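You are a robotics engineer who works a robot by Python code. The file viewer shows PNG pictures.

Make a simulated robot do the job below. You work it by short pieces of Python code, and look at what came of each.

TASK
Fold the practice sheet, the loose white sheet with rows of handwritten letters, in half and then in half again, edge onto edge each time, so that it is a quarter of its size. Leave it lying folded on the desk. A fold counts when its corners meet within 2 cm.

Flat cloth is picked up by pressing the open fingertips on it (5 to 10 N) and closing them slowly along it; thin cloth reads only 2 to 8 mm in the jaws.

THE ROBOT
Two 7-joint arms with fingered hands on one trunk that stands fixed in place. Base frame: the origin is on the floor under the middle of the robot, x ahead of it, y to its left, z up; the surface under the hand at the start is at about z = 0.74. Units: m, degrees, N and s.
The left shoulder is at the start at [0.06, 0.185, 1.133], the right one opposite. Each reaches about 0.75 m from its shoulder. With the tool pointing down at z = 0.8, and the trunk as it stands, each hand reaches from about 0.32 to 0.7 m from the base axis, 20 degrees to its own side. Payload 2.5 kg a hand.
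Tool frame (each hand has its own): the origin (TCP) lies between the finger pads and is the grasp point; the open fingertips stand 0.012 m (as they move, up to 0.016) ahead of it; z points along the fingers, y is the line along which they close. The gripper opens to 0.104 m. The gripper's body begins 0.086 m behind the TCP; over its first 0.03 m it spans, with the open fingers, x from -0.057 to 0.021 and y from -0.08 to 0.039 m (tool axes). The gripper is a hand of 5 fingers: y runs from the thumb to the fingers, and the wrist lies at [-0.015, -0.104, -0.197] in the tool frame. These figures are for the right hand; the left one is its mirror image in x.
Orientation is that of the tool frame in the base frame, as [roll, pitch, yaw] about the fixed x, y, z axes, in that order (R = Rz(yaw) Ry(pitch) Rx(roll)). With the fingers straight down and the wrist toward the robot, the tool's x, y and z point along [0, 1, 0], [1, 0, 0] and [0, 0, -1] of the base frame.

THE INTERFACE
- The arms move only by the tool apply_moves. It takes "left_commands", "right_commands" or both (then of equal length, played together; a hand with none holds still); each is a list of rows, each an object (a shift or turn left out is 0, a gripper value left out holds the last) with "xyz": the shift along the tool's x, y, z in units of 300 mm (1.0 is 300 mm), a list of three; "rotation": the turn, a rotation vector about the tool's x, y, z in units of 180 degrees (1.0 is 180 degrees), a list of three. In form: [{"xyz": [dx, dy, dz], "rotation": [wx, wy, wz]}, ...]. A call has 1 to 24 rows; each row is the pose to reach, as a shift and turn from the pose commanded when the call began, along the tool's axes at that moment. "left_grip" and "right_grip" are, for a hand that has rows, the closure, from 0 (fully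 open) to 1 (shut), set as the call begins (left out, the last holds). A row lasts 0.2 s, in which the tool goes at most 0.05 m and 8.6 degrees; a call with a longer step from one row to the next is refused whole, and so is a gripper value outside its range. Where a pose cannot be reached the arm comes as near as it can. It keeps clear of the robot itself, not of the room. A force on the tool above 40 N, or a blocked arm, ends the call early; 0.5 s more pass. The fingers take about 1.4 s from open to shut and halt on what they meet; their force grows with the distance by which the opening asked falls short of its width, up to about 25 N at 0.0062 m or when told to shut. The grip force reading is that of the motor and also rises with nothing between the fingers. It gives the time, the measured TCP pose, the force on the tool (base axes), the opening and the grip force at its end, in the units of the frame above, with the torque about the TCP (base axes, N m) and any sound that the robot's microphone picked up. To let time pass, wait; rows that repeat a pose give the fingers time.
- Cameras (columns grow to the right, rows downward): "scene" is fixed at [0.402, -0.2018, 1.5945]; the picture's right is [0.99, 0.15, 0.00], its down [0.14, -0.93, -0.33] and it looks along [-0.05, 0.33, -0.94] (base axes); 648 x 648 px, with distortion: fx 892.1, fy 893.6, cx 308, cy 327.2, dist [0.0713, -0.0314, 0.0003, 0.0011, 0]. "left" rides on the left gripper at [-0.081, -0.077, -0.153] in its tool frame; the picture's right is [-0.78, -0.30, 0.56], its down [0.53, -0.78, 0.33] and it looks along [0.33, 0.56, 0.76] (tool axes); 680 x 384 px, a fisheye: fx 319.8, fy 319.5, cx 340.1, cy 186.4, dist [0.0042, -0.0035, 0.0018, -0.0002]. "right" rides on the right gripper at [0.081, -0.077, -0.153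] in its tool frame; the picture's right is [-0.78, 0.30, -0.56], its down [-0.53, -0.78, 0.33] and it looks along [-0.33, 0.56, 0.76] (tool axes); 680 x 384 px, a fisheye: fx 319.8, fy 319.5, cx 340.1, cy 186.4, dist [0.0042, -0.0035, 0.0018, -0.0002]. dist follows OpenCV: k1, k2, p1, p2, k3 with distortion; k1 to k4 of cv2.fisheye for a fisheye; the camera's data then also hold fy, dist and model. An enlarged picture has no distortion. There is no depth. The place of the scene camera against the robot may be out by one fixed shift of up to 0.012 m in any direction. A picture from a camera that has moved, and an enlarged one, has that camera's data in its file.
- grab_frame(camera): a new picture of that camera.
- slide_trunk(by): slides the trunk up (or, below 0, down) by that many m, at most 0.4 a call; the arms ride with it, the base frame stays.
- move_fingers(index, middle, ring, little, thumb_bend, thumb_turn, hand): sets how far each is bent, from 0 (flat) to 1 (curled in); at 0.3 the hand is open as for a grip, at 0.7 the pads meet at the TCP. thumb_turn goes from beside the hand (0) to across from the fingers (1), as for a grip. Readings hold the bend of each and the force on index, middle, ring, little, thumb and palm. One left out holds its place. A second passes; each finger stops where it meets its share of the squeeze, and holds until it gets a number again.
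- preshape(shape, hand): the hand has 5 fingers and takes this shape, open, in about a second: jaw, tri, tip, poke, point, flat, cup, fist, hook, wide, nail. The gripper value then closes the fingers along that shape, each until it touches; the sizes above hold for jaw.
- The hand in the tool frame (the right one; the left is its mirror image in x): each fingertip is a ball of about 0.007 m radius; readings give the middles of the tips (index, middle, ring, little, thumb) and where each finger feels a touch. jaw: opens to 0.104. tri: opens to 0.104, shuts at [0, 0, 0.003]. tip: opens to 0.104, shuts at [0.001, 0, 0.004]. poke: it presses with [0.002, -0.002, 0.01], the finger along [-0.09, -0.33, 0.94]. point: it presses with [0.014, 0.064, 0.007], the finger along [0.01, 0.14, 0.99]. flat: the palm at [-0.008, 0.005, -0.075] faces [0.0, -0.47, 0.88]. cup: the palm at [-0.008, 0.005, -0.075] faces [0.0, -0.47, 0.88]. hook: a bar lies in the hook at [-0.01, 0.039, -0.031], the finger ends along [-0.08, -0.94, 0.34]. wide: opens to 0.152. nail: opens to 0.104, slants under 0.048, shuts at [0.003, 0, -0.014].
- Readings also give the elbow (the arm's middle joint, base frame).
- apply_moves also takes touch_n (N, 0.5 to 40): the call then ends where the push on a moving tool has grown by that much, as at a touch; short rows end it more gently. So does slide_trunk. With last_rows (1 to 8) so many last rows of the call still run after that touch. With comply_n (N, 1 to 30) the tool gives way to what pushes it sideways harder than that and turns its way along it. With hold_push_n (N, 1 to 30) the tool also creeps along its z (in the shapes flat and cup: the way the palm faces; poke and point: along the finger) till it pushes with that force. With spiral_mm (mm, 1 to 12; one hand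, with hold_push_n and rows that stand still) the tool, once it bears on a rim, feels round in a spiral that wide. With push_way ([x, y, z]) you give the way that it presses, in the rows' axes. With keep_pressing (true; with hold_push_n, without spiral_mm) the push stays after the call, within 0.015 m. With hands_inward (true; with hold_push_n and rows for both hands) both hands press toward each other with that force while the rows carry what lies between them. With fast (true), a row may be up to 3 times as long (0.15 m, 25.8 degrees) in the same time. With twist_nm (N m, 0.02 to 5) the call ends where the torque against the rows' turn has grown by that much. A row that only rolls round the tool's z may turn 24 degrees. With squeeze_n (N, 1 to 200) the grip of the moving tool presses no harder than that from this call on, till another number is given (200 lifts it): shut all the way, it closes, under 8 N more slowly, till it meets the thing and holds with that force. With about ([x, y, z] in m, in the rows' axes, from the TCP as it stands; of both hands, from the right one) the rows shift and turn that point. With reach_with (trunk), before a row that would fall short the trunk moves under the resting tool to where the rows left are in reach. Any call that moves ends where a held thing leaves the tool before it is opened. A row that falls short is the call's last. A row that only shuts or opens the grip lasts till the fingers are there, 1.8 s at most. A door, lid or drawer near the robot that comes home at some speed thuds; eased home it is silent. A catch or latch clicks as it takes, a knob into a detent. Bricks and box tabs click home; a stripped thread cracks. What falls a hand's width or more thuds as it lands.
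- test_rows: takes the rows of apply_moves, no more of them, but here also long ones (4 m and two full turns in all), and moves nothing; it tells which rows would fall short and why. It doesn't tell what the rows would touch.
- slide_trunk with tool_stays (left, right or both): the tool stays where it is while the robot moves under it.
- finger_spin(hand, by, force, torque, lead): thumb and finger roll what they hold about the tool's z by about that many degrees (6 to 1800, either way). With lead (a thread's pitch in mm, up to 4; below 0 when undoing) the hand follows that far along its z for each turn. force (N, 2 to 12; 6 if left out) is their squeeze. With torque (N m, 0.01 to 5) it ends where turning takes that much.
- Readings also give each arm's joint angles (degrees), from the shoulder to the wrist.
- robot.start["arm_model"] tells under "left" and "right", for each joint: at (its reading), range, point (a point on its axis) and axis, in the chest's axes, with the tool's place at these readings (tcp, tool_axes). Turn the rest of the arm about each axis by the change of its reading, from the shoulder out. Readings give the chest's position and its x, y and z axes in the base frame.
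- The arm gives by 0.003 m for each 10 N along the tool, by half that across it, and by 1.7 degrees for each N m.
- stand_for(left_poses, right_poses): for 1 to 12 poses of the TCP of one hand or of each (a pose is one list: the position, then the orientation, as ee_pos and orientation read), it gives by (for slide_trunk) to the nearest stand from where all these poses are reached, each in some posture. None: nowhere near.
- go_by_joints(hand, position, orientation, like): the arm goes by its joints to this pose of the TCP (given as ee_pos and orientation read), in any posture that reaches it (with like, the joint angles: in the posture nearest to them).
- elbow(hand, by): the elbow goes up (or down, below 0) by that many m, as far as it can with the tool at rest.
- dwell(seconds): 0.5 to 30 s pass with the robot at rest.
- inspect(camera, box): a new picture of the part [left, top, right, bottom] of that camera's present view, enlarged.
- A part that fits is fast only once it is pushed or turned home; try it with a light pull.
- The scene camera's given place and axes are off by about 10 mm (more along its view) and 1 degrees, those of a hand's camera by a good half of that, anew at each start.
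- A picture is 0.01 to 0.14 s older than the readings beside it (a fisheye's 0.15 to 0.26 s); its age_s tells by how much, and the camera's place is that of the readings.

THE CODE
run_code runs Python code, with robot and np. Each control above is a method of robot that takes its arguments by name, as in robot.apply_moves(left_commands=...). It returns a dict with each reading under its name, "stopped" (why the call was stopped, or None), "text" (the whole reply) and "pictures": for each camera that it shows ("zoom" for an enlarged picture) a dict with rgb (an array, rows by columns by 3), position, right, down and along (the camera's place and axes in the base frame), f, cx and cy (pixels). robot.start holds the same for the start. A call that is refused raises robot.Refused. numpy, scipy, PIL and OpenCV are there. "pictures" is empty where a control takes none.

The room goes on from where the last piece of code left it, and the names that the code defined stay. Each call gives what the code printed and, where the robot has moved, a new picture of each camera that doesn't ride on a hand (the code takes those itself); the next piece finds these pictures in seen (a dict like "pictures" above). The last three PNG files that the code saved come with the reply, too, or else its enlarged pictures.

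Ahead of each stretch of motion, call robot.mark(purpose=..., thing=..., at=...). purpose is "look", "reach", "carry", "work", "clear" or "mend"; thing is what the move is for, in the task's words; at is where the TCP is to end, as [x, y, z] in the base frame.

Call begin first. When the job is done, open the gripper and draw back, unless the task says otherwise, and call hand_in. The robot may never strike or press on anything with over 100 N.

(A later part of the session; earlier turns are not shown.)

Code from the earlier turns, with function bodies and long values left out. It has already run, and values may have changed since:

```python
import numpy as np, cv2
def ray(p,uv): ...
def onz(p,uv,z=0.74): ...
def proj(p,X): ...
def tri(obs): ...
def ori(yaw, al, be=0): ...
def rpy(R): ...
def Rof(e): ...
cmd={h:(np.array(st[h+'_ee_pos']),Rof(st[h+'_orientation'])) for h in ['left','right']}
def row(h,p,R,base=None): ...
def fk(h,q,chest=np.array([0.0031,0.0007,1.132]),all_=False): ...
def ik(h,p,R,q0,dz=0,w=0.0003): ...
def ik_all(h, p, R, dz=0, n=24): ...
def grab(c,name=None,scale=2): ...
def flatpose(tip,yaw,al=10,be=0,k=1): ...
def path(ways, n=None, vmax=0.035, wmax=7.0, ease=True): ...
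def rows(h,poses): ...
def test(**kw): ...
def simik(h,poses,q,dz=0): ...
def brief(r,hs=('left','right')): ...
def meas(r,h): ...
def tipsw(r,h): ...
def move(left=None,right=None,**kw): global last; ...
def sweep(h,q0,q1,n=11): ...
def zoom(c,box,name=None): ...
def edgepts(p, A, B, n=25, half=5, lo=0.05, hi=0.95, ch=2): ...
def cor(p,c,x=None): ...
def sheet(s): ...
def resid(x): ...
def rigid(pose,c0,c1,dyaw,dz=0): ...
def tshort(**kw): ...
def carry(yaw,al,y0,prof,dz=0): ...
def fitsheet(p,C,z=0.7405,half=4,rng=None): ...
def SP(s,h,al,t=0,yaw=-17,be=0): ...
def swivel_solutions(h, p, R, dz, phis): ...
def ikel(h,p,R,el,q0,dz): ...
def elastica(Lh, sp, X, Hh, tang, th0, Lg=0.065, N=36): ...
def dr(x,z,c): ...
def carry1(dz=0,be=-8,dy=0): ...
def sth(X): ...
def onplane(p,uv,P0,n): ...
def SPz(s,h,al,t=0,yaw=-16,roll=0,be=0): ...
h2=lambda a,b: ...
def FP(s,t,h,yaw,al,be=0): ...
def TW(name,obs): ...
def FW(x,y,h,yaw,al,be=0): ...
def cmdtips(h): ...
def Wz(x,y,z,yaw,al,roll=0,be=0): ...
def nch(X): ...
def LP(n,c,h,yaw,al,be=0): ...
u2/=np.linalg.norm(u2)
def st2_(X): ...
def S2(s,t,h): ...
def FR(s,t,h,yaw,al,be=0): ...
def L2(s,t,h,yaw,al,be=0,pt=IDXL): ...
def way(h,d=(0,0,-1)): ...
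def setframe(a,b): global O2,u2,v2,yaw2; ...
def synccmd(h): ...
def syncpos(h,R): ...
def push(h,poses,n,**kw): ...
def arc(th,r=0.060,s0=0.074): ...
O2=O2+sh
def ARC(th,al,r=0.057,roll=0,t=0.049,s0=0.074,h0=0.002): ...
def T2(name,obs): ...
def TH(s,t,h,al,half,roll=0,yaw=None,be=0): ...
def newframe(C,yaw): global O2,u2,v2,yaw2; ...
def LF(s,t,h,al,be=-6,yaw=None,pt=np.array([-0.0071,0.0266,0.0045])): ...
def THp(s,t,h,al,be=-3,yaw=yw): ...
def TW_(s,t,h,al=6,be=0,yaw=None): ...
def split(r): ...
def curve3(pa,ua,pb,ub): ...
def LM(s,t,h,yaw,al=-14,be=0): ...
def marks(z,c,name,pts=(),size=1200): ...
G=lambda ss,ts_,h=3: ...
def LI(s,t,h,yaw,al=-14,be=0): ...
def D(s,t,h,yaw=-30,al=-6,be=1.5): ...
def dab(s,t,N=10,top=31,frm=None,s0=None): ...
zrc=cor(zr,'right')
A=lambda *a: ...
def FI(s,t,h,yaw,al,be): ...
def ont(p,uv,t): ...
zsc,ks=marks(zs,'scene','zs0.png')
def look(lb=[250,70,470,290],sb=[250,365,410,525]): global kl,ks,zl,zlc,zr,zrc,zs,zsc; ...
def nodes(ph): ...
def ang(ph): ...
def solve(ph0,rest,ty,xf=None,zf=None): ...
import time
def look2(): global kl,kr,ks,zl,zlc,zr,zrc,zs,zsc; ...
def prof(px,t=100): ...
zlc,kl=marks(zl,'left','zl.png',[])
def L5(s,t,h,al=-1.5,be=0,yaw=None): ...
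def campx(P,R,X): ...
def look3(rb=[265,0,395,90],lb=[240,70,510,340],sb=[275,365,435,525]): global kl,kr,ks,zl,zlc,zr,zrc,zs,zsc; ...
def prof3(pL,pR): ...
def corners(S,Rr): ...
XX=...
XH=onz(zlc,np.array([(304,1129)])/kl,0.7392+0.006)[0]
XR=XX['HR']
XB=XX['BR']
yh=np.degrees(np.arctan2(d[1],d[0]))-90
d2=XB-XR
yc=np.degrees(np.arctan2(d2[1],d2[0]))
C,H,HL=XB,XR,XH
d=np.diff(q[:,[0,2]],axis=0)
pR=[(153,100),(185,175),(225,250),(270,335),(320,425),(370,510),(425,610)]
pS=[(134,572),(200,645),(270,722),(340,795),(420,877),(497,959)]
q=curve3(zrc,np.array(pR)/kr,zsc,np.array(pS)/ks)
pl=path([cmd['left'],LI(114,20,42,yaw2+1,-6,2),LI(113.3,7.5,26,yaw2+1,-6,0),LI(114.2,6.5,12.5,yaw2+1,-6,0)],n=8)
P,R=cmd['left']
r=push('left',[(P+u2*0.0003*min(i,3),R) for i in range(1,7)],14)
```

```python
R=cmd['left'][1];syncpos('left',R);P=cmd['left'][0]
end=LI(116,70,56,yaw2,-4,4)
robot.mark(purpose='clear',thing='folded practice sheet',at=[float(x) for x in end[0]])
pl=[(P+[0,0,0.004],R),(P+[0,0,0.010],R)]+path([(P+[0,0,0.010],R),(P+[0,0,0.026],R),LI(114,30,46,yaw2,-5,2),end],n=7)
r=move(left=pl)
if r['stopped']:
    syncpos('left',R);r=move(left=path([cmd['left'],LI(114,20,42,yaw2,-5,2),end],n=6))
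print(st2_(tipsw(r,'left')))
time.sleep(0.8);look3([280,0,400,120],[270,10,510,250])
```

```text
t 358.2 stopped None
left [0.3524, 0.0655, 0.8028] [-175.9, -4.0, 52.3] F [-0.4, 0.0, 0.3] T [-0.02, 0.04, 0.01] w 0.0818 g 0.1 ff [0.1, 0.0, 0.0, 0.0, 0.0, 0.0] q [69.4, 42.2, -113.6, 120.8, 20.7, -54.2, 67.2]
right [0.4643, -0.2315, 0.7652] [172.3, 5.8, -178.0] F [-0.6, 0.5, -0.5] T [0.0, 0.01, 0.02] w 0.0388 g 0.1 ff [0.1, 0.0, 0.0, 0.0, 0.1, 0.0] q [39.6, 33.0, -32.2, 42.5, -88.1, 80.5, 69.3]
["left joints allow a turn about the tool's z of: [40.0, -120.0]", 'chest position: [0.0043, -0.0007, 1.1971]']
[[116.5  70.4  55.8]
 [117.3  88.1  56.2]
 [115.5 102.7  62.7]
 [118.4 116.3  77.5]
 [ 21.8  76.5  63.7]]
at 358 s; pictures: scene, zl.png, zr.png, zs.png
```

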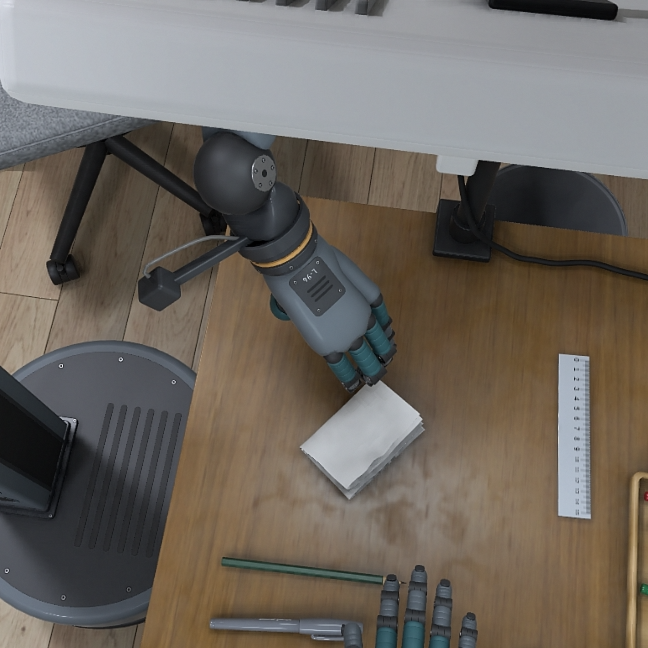

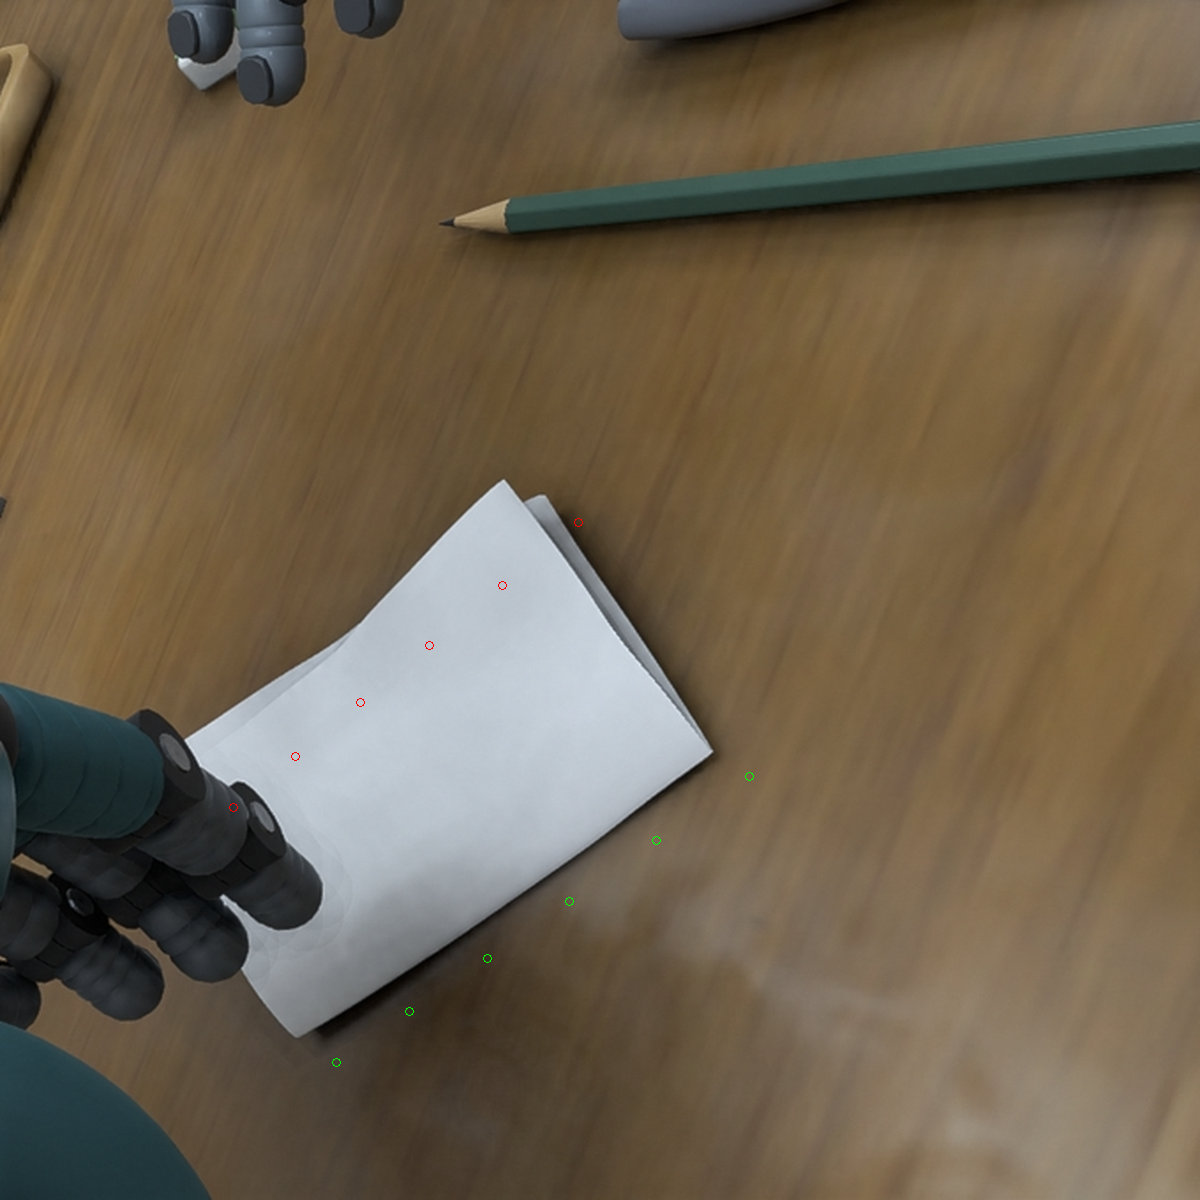

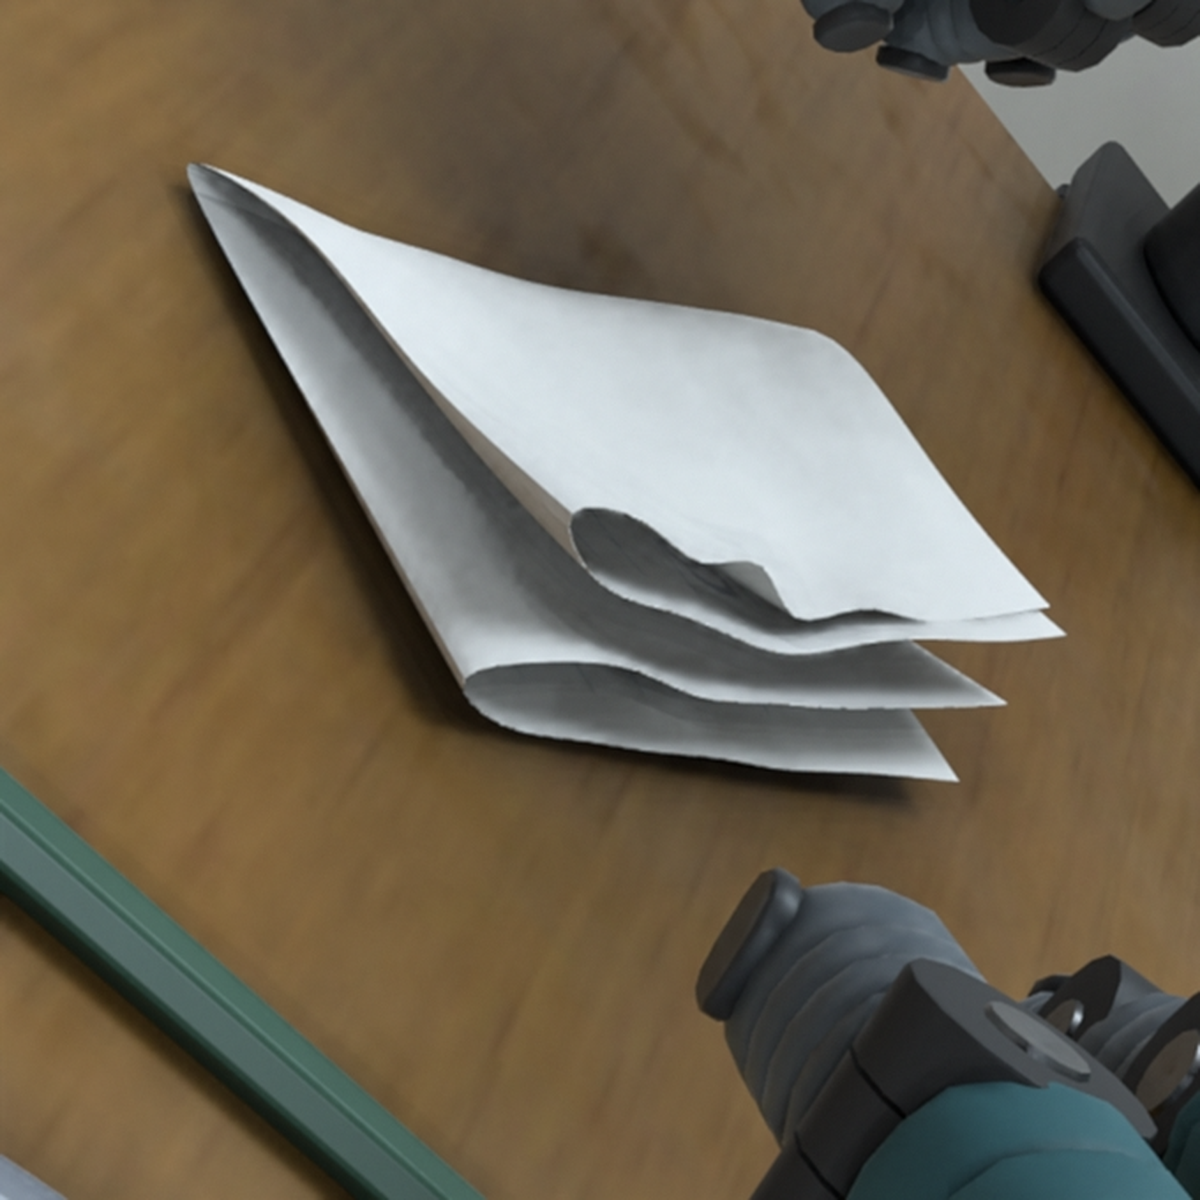

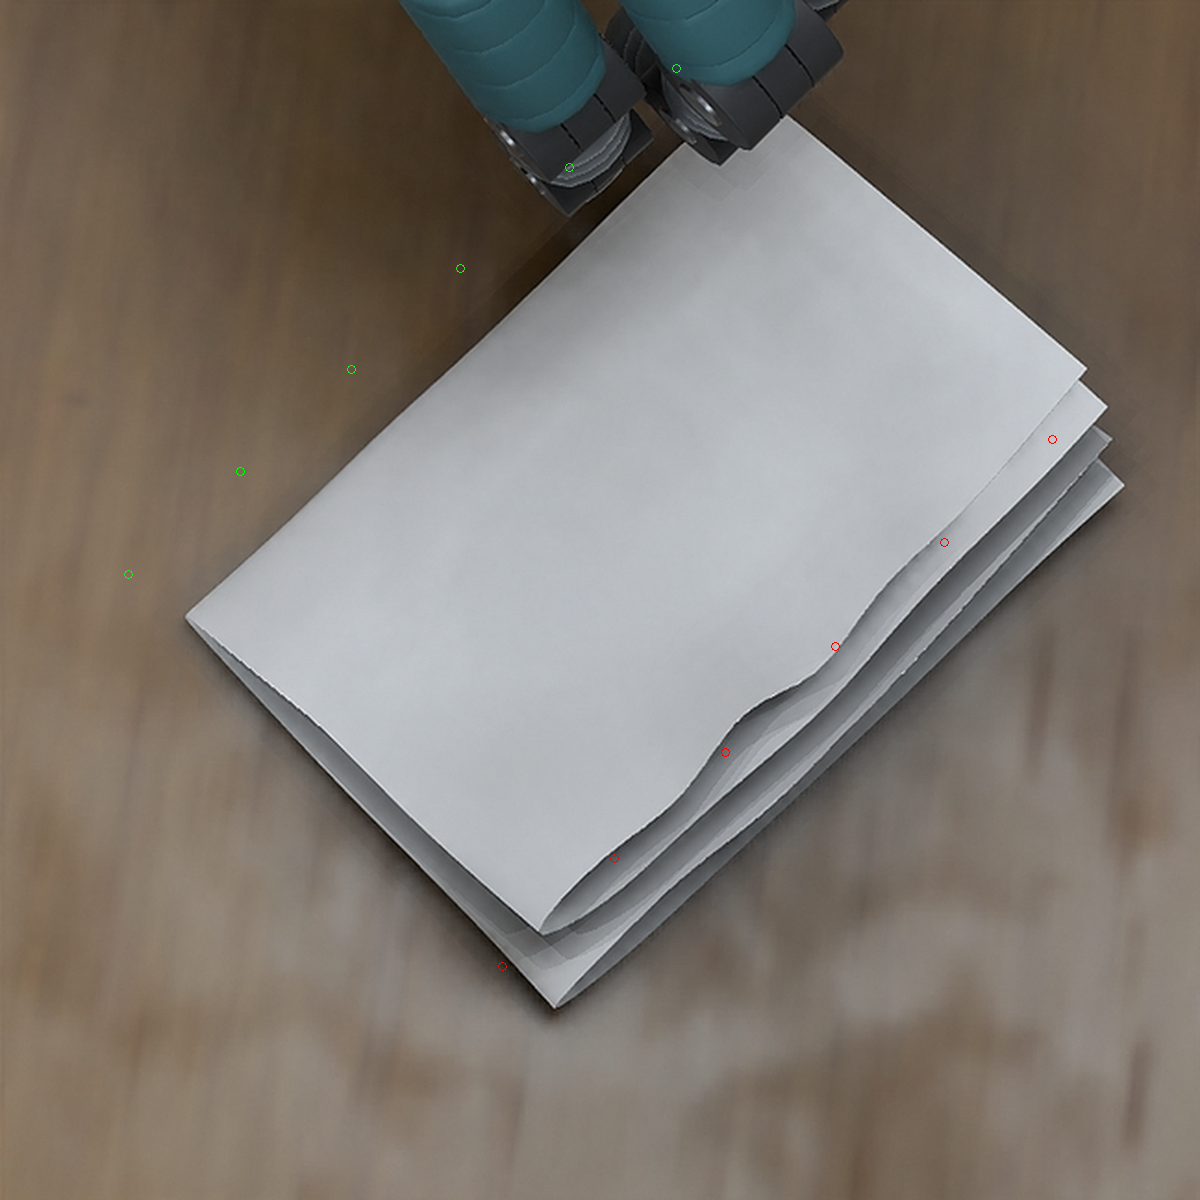

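```python
XX=corners(dict(L1=(1125,486),L2=(1113,438),L3=(1107,406),L4=(1086,369),TR=(540,932),BR=(555,1007),HR=(186,617)),dict(L1=(959,781),L2=(1007,704),L3=(1067,635),L4=(1050,606),TR=(570,530),BR=(464,690),HR=(188,168)))
XH=onz(zlc,np.array([(297,1037)])/kl,0.7392+0.006)[0]
def reframe():
    global C,H,HL
    XR=XX['HR'];XB=XX['BR']
    d=XH-XR;yh=np.degrees(np.arctan2(d[1],d[0]))-90
    d2=XB-XR;yc=np.degrees(np.arctan2(d2[1],d2[0]));print(yh,yc)
    C,H,HL=XB,XR,XH
    newframe(C,(yh+yc)/2);print(yaw2,O2)
    for n_,X in list(XX.items())+[('HL',XH)]: print(n_,st2_(X)[0])
reframe()
pR=[(190,166),(215,174),(250,194),(290,224),(325,260),(360,305),(400,352),(440,400),(485,448),(530,492),(570,528)]
pS=[(186,617),(225,643),(265,675),(310,712),(355,758),(400,803),(450,850),(500,896),(540,932)]
q=curve3(zrc,np.array(pR)/kr,zsc,np.array(pS)/ks);print(q);d=np.diff(q[:,[0,2]],axis=0);print('slopes',np.round(np.degrees(np.arctan2(d[:,1],d[:,0]))),'len',np.round(np.linalg.norm(d,axis=1),1))
```

```text
L1 [191.  100.8   8.6] [0.4 0.4]
L2 [186.6 101.6  19.1] [0.4 0.4]
L3 [184.5 101.1  30.6] [0.3 0.3]
L4 [179.2 102.9  29.7] [0.3 0.3]
TR [182.9   3.5  25.7] [0.2 0.2]
BR [188.9   0.8   7.5] [0.1 0.1]
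HR [119.3   1.4   3.9] [0.2 0.2]
L1 L2 3D 11.4 plan 4.5
L3 L4 3D 5.7 plan 5.6
L2 L3 3D 11.7 plan 2.1
L1 L3 3D 22.9 plan 6.5
L1 L4 3D 24.2 plan 12.0
TR BR 3D 19.4 plan 6.6
-37.45853698901781 -38.31535289504165
-37.88694494202973 [0.2585 0.0437 0.7392]
L1 [182.  100.1   8.6]
L2 [177.5 100.8  19.1]
L3 [175.5 100.4  30.6]
L4 [170.1 102.1  29.7]
TR [174.    2.7  25.7]
BR [180.   -0.    7.5]
HR [110.4   0.5   3.9]
HL [109.6 104.1   6. ]
[[110.5   0.5   4.3   0.3]
 [113.4   0.8   6.5   0.1]
 [118.1   1.4   9.1   0. ]
 [124.4   1.8  11.8   0.1]
 [130.4   2.2  13.6   0.1]
 [137.4   2.3  15.    0. ]
 [145.    2.2  17.    0.1]
 [152.7   2.2  18.9   0.1]
 [160.5   2.3  21.2   0. ]
 [167.9   2.4  23.7   0.1]
 [173.9   2.6  25.9   0.2]]
slopes [37. 29. 23. 17. 11. 15. 14. 16. 19. 20.] len [3.6 5.4 6.9 6.3 7.1 7.9 7.9 8.1 7.8 6.4]
at 358 s; pictures: none, as the robot has not moved
```

```python
PI5=np.array([-0.0065,0.033,0.0042])
def L5(s,t,h,al=-0.5,be=0,yaw=None): return LF(s/1e3,t/1e3,h/1e3,al,be,yaw=(yaw2+0.5 if yaw is None else yaw),pt=PI5)
ways=[cmd['left'],L5(142,77,52,-2,2),L5(160,79.5,44),L5(163.5,79.5,34),L5(166.3,79.5,23),L5(168.3,79.5,12.5)]
pl=path(ways,n=11)
for P,R in pl: print(st2_(P+R@PI5)[0],st2_(P+R@np.array([0,-0.033,0.0035]))[0])
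print(tshort(left=pl))
robot.mark(purpose='reach',thing='top layer of the folded practice sheet',at=[float(x) for x in pl[-1][0]])
r=move(left=pl,left_grip=0.495,squeeze_n=20)
print(st2_(tipsw(r,'left')),r['left_bend'])
time.sleep(0.5);look3([300,0,420,120],[270,100,510,340])
```

```text
[100.4  70.1  56.6] [34.6 76.1 62. ]
[108.9  71.6  56.2] [43.1 77.5 61.3]
[118.3  73.2  55.4] [52.4 79.1 60.2]
[128.2  74.9  54.1] [62.2 80.7 58.5]
[138.3  76.5  52.6] [72.4 82.3 56.2]
[149.   78.1  50.3] [83.  83.9 52.8]
[158.6  79.4  45.5] [92.6 85.3 46.9]
[162.7  79.5  36.9] [96.6 85.4 38.2]
[165.2  79.5  27.7] [99.2 85.4 29. ]
[167.   79.5  19.5] [101.   85.4  20.8]
[168.3  79.5  12.5] [102.3  85.4  13.8]
every row is in reach
t 361.6 stopped None
left [0.4188, 0.0303, 0.7553] [-179.3, -0.4, 52.7] F [-0.1, 0.0, 1.0] T [0.0, 0.03, 0.0] w 0.0524 g 0.1 ff [0.0, 0.1, 0.0, 0.1, 0.1, 0.1] q [64.6, 31.7, -110.7, 96.3, 22.8, -37.7, 65.0]
right [0.4644, -0.2318, 0.765] [172.2, 5.8, -178.1] F [-0.2, -0.4, 0.7] T [-0.01, 0.04, 0.0] w 0.0388 g 0.1 ff [0.0, 0.1, 0.1, 0.0, 0.0, 0.1] q [39.6, 33.0, -32.2, 42.5, -88.1, 80.5, 69.3]
["left joints allow a turn about the tool's z of: [30.0, -140.0]", 'chest position: [0.0047, -0.0011, 1.1973]']
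[[167.9  82.7  11.6]
 [166.9  99.5  12.5]
 [167.9 115.1  15.8]
 [169.5 129.9  28.2]
 [100.9  86.9  14. ]] [0.5, 0.5, 0.5, 0.5, 0.5, 1.0]
at 362 s; pictures: scene, zl.png, zr.png, zs.png
```

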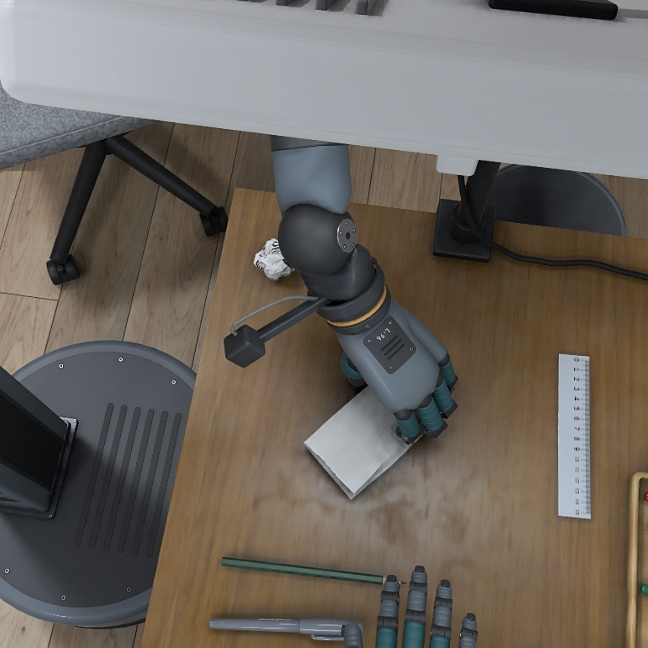

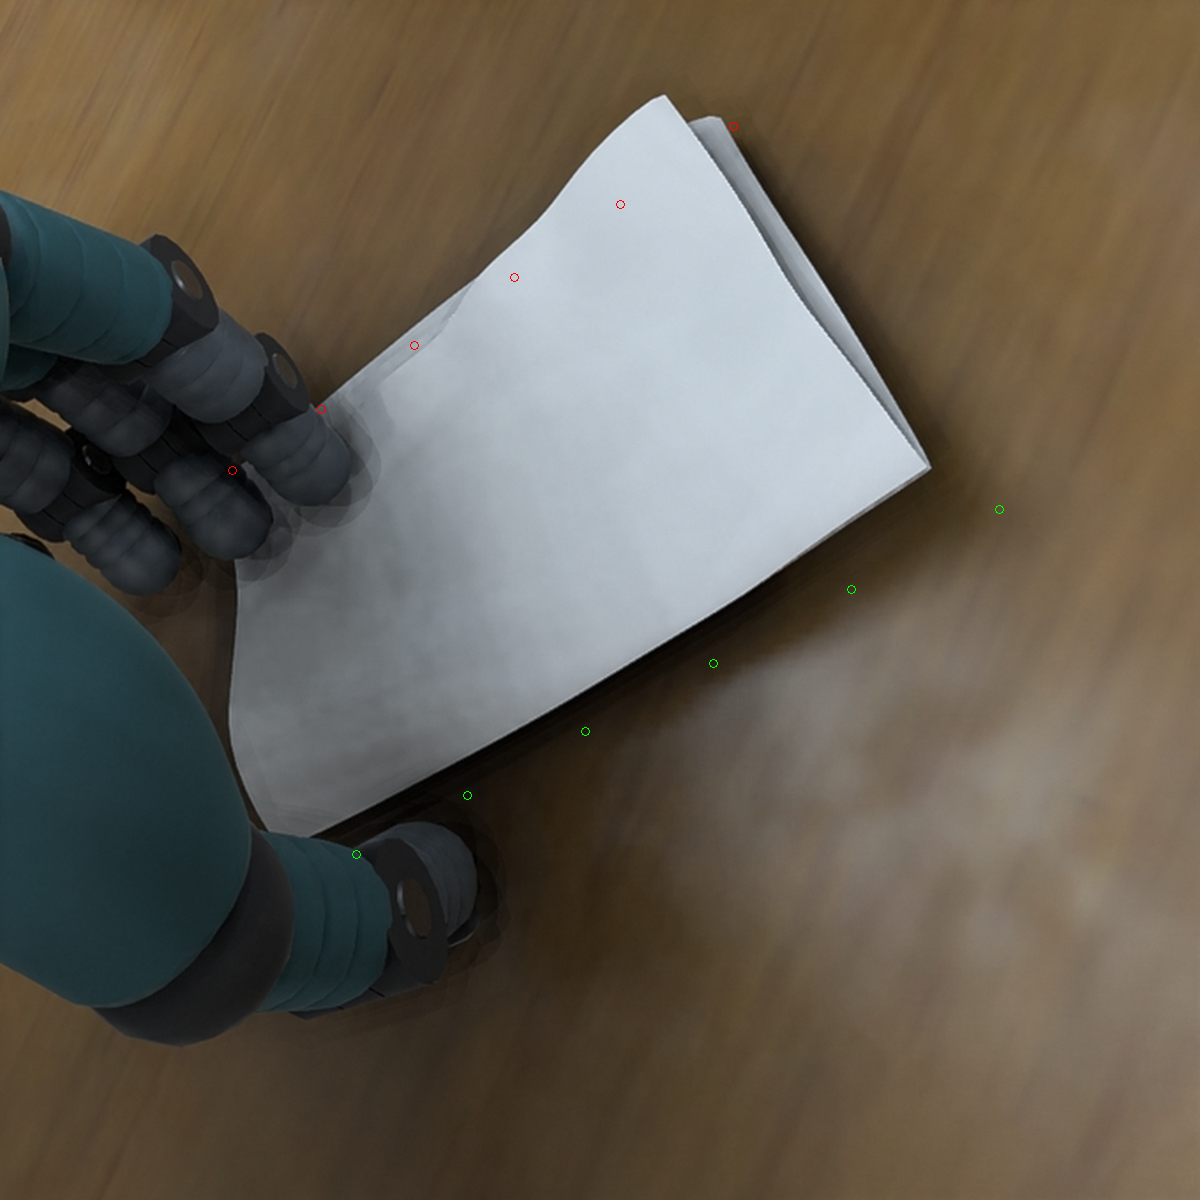

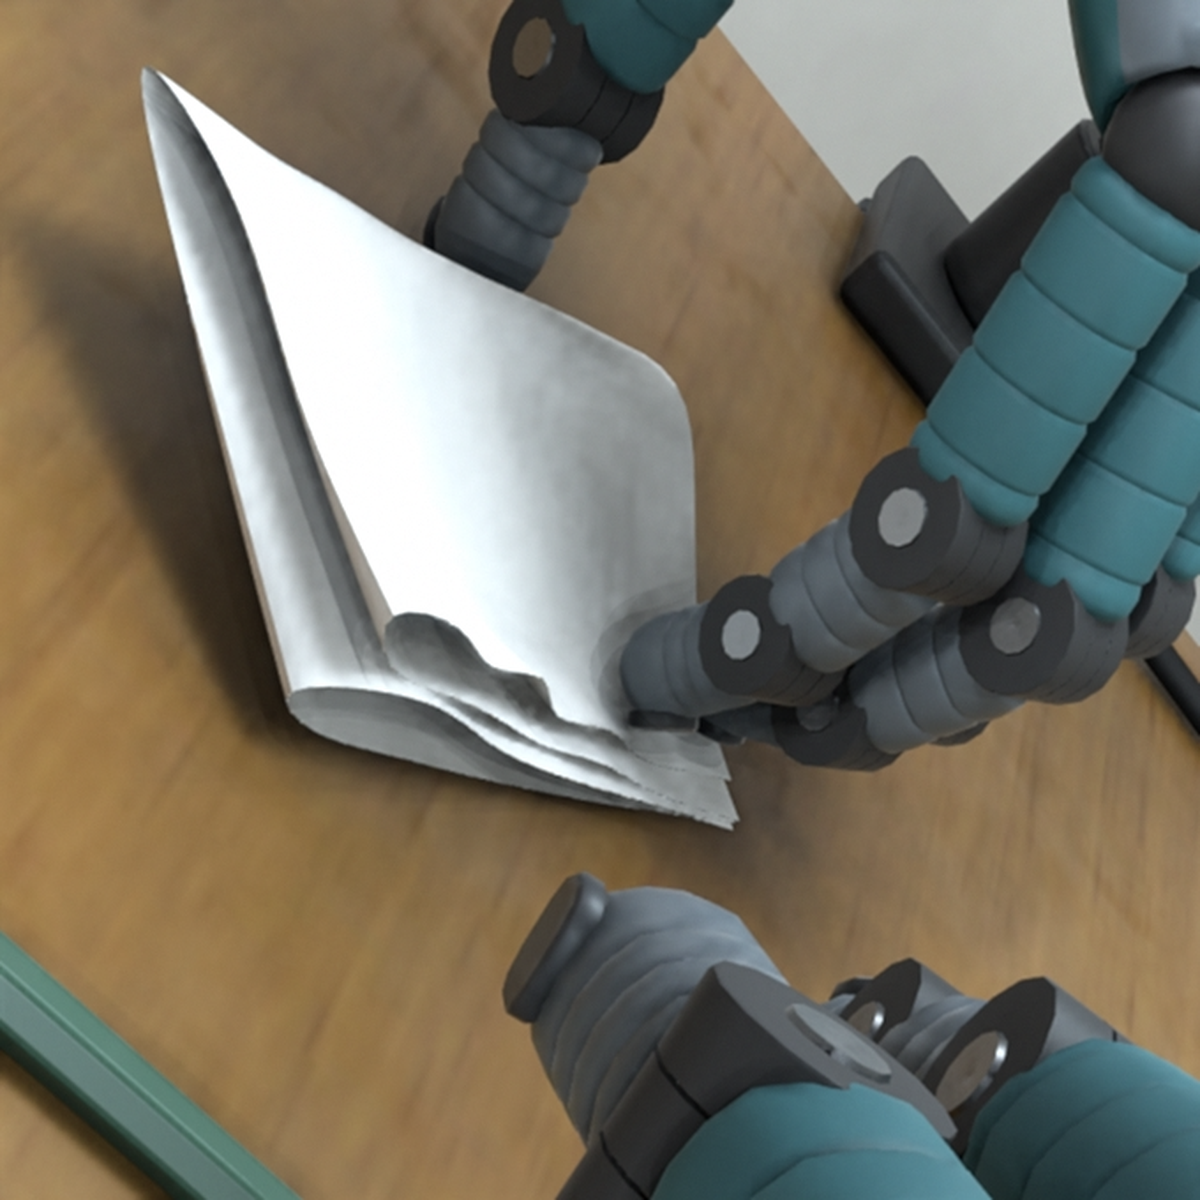

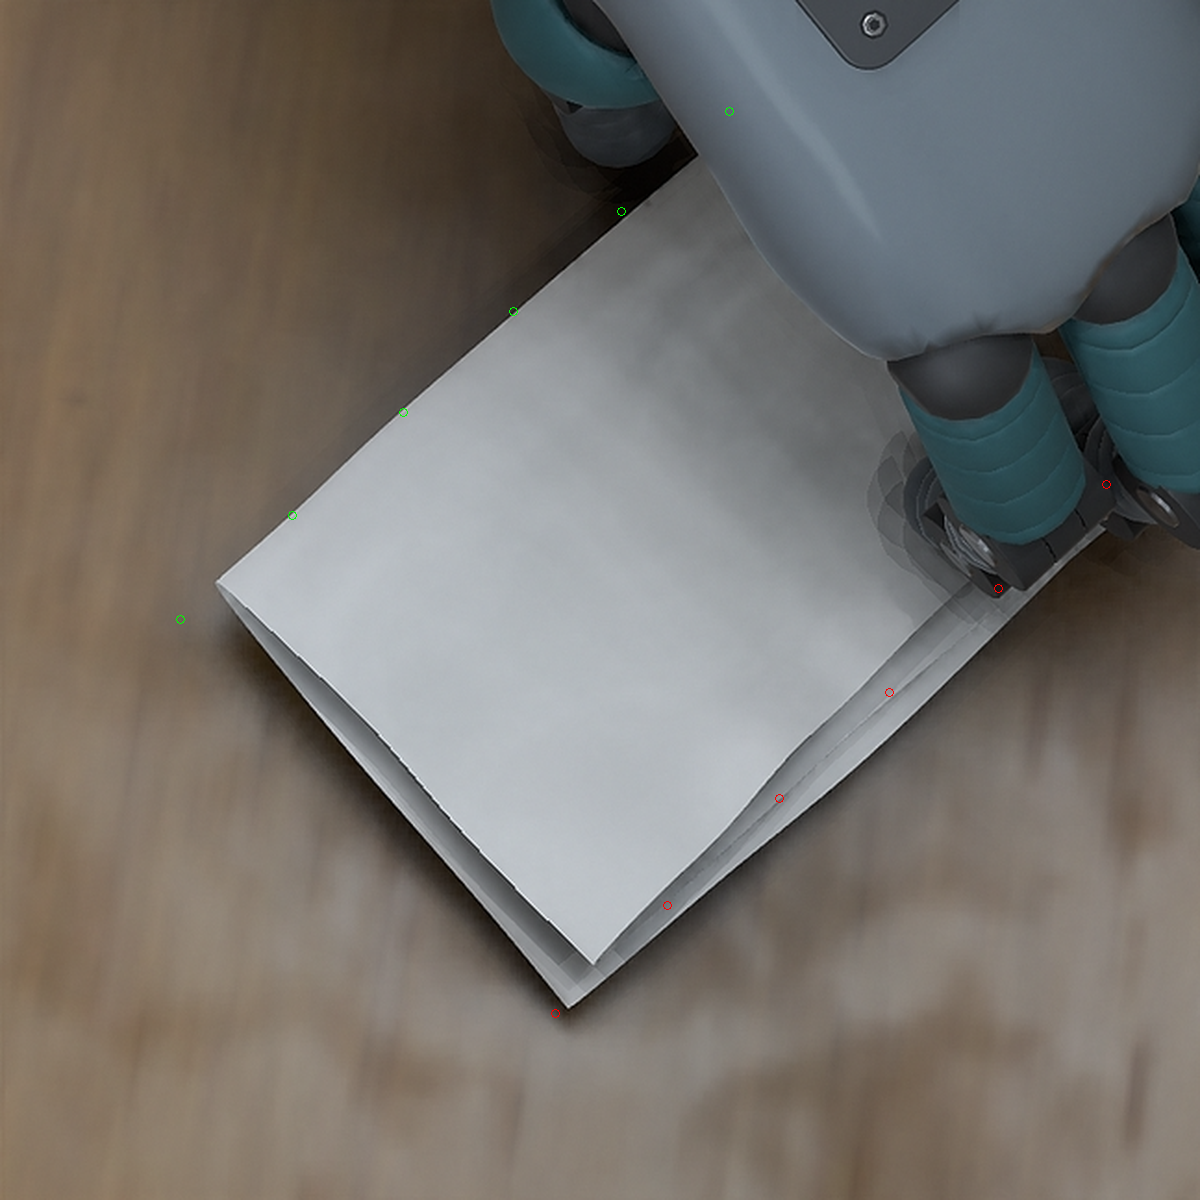

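```python
hS=np.array([(695,158),(630,214),(560,275),(480,345),(400,416),(310,497),(217,582)])
hL=np.array([(315,836),(400,793),(500,738),(600,681),(700,623),(820,546),(931,467)])
print(curve3(zsc,hS/ks,zlc,hL/kl))
lR=np.array([(645,353),(672,378),(686,410),(693,460),(696,530),(697,600)])
lL=np.array([(265,830),(245,793),(233,755),(229,715),(233,660),(237,610),(236,562)])
print(curve3(zrc,lR/kr,zlc,lL/kl))
print(ont(zlc,lL/kl,103));print(ont(zrc,lR/kr,103))
eS=np.array([(965,590),(900,650),(845,703),(790,760),(740,815),(670,885)])
eL=np.array([(345,425),(380,385),(430,345),(470,287),(545,212),(600,148),(665,96)])
print(curve3(zsc,eS/ks,zlc,eL/kl))
print(st2_(onz(zrc,np.array([(730,779),(738,820),(733,829)])/kr,0.7392+0.005)))
```

```text
[[112.7  90.5  10.1   0.1]
 [112.4  78.8  10.4   0.1]
 [112.2  66.2  11.2   0. ]
 [112.   51.8  12.3   0.1]
 [111.9  37.4  13.5   0.2]
 [112.2  21.4  15.8   0.2]
 [112.7   4.5  19.4   0. ]]
[[118.9 105.1  18.9   0.1]
 [125.2 104.2  21.1   0. ]
 [131.  102.8  21.4   0. ]
 [138.2 100.9  19.9   0. ]
 [146.4 100.4  16.    0. ]
 [153.7 101.7  11.1   0. ]]
[[113.6 103.   20.4]
 [118.8 103.   22.7]
 [124.6 103.   23. ]
 [131.2 103.   21.1]
 [141.4 103.   15.8]
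 [151.6 103.   10.3]
 [161.9 103.    6.1]]
[[120.2 103.   19.7]
 [125.9 103.   21.6]
 [130.8 103.   21.3]
 [137.  103.   19. ]
 [145.1 103.   15. ]
 [153.  103.   10.6]]
[[176.9  77.3   0.1   0. ]
 [177.1  64.8   3.9   0.1]
 [177.4  54.2   6.2   0.2]
 [178.2  43.1  10.7   0.1]
 [179.1  33.2  12.6   0. ]
 [179.8  19.9  16.6   0. ]]
[[178.3  99.1   5. ]
 [185.2  95.6   5. ]
 [186.8  92.9   5. ]]
at 362 s; pictures: none, as the robot has not moved
```

```python
P,R=cmd['left'];Xi=P+R@PI5
R2=ori(yaw2+0.5,-2.3,-1.5)
tgt=(Xi+[0,0,-0.0015]-R2@PI5,R2)
robot.mark(purpose='work',thing='top layer of the folded practice sheet: curve it down',at=[float(x) for x in tgt[0]])
r=move(left=[tgt,tgt])
r=push('left',[cmd['left']]*3,2.0)
print(st2_(tipsw(r,'left')),r['left_bend'],split(r))
r=robot.move_fingers(index=0.60,middle=0.605,ring=0.60,little=0.60,hand='left');last=r;brief(r,('left',))
print(st2_(tipsw(r,'left')),r['left_bend'],split(r))
time.sleep(0.3);look3([300,0,420,120],[270,130,450,310])
```

```text
t 362.2 stopped None
left [0.4192, 0.0301, 0.7553] [-177.7, 1.2, 52.8] F [-0.1, 0.5, 0.7] T [0.0, 0.04, 0.0] w 0.0524 g 0.0 ff [0.0, 0.0, 0.0, 0.0, 0.0, 0.2] q [66.3, 31.0, -111.8, 94.9, 28.0, -35.9, 62.9]
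right [0.4646, -0.2319, 0.7649] [172.2, 5.8, -178.1] F [0.2, -0.3, -0.7] T [0.0, 0.01, 0.0] w 0.0388 g 0.0 ff [0.0, 0.0, 0.0, 0.1, 0.1, 0.0] q [39.6, 33.0, -32.2, 42.5, -88.1, 80.5, 69.3]
["left joints allow a turn about the tool's z of: [30.0, -130.0]", 'chest position: [0.0054, -0.0011, 1.198]']
t 363.3 stopped None
left [0.4196, 0.0295, 0.7545] [-177.8, 1.2, 52.8] F [-0.1, 0.5, 2.1] T [-0.05, -0.08, 0.0] w 0.0519 g 0.0 ff [0.0, 0.0, 0.0, 0.0, 0.1, 0.0] q [66.0, 31.0, -111.7, 94.6, 27.6, -35.7, 63.0]
right [0.4643, -0.232, 0.765] [172.2, 5.8, -178.1] F [-0.3, 0.0, -0.8] T [-0.01, 0.02, 0.01] w 0.0388 g 0.0 ff [0.0, 0.1, 0.0, 0.1, 0.1, 0.1] q [39.6, 33.0, -32.2, 42.5, -88.1, 80.5, 69.3]
["left joints allow a turn about the tool's z of: [30.0, -130.0]", 'chest position: [0.005, -0.001, 1.1981]']
[[168.9  82.4  10.1]
 [167.9  99.3  10.5]
 [168.9 115.   13.4]
 [170.8 130.1  25.3]
 [102.   86.6  14.1]] [0.5, 0.5, 0.5, 0.5, 0.5, 1.0] (np.float64(2.5), np.float64(-0.4))
t 364.2 stopped None
left [0.4177, 0.0303, 0.7533] [-177.7, 1.2, 52.8] F [-0.4, 0.3, 0.7] T [-0.03, 0.01, -0.02] w 0.0413 g 0.0 ff [0.1, 0.0, 0.0, 0.1, 0.0, 0.0] q [65.9, 31.1, -111.7, 94.8, 27.5, -35.9, 63.1]
['chest position: [0.0051, -0.001, 1.198]']
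[[154.5  81.7   9.9]
 [154.9  99.    8.7]
 [155.7 114.3  12.7]
 [156.5 130.3  24.7]
 [ 99.   86.4  12.9]] [0.59, 0.59, 0.6, 0.6, 0.53, 1.0] (np.float64(0.8), np.float64(-0.1))
at 364 s; pictures: scene, zl.png, zr.png, zs.png
```

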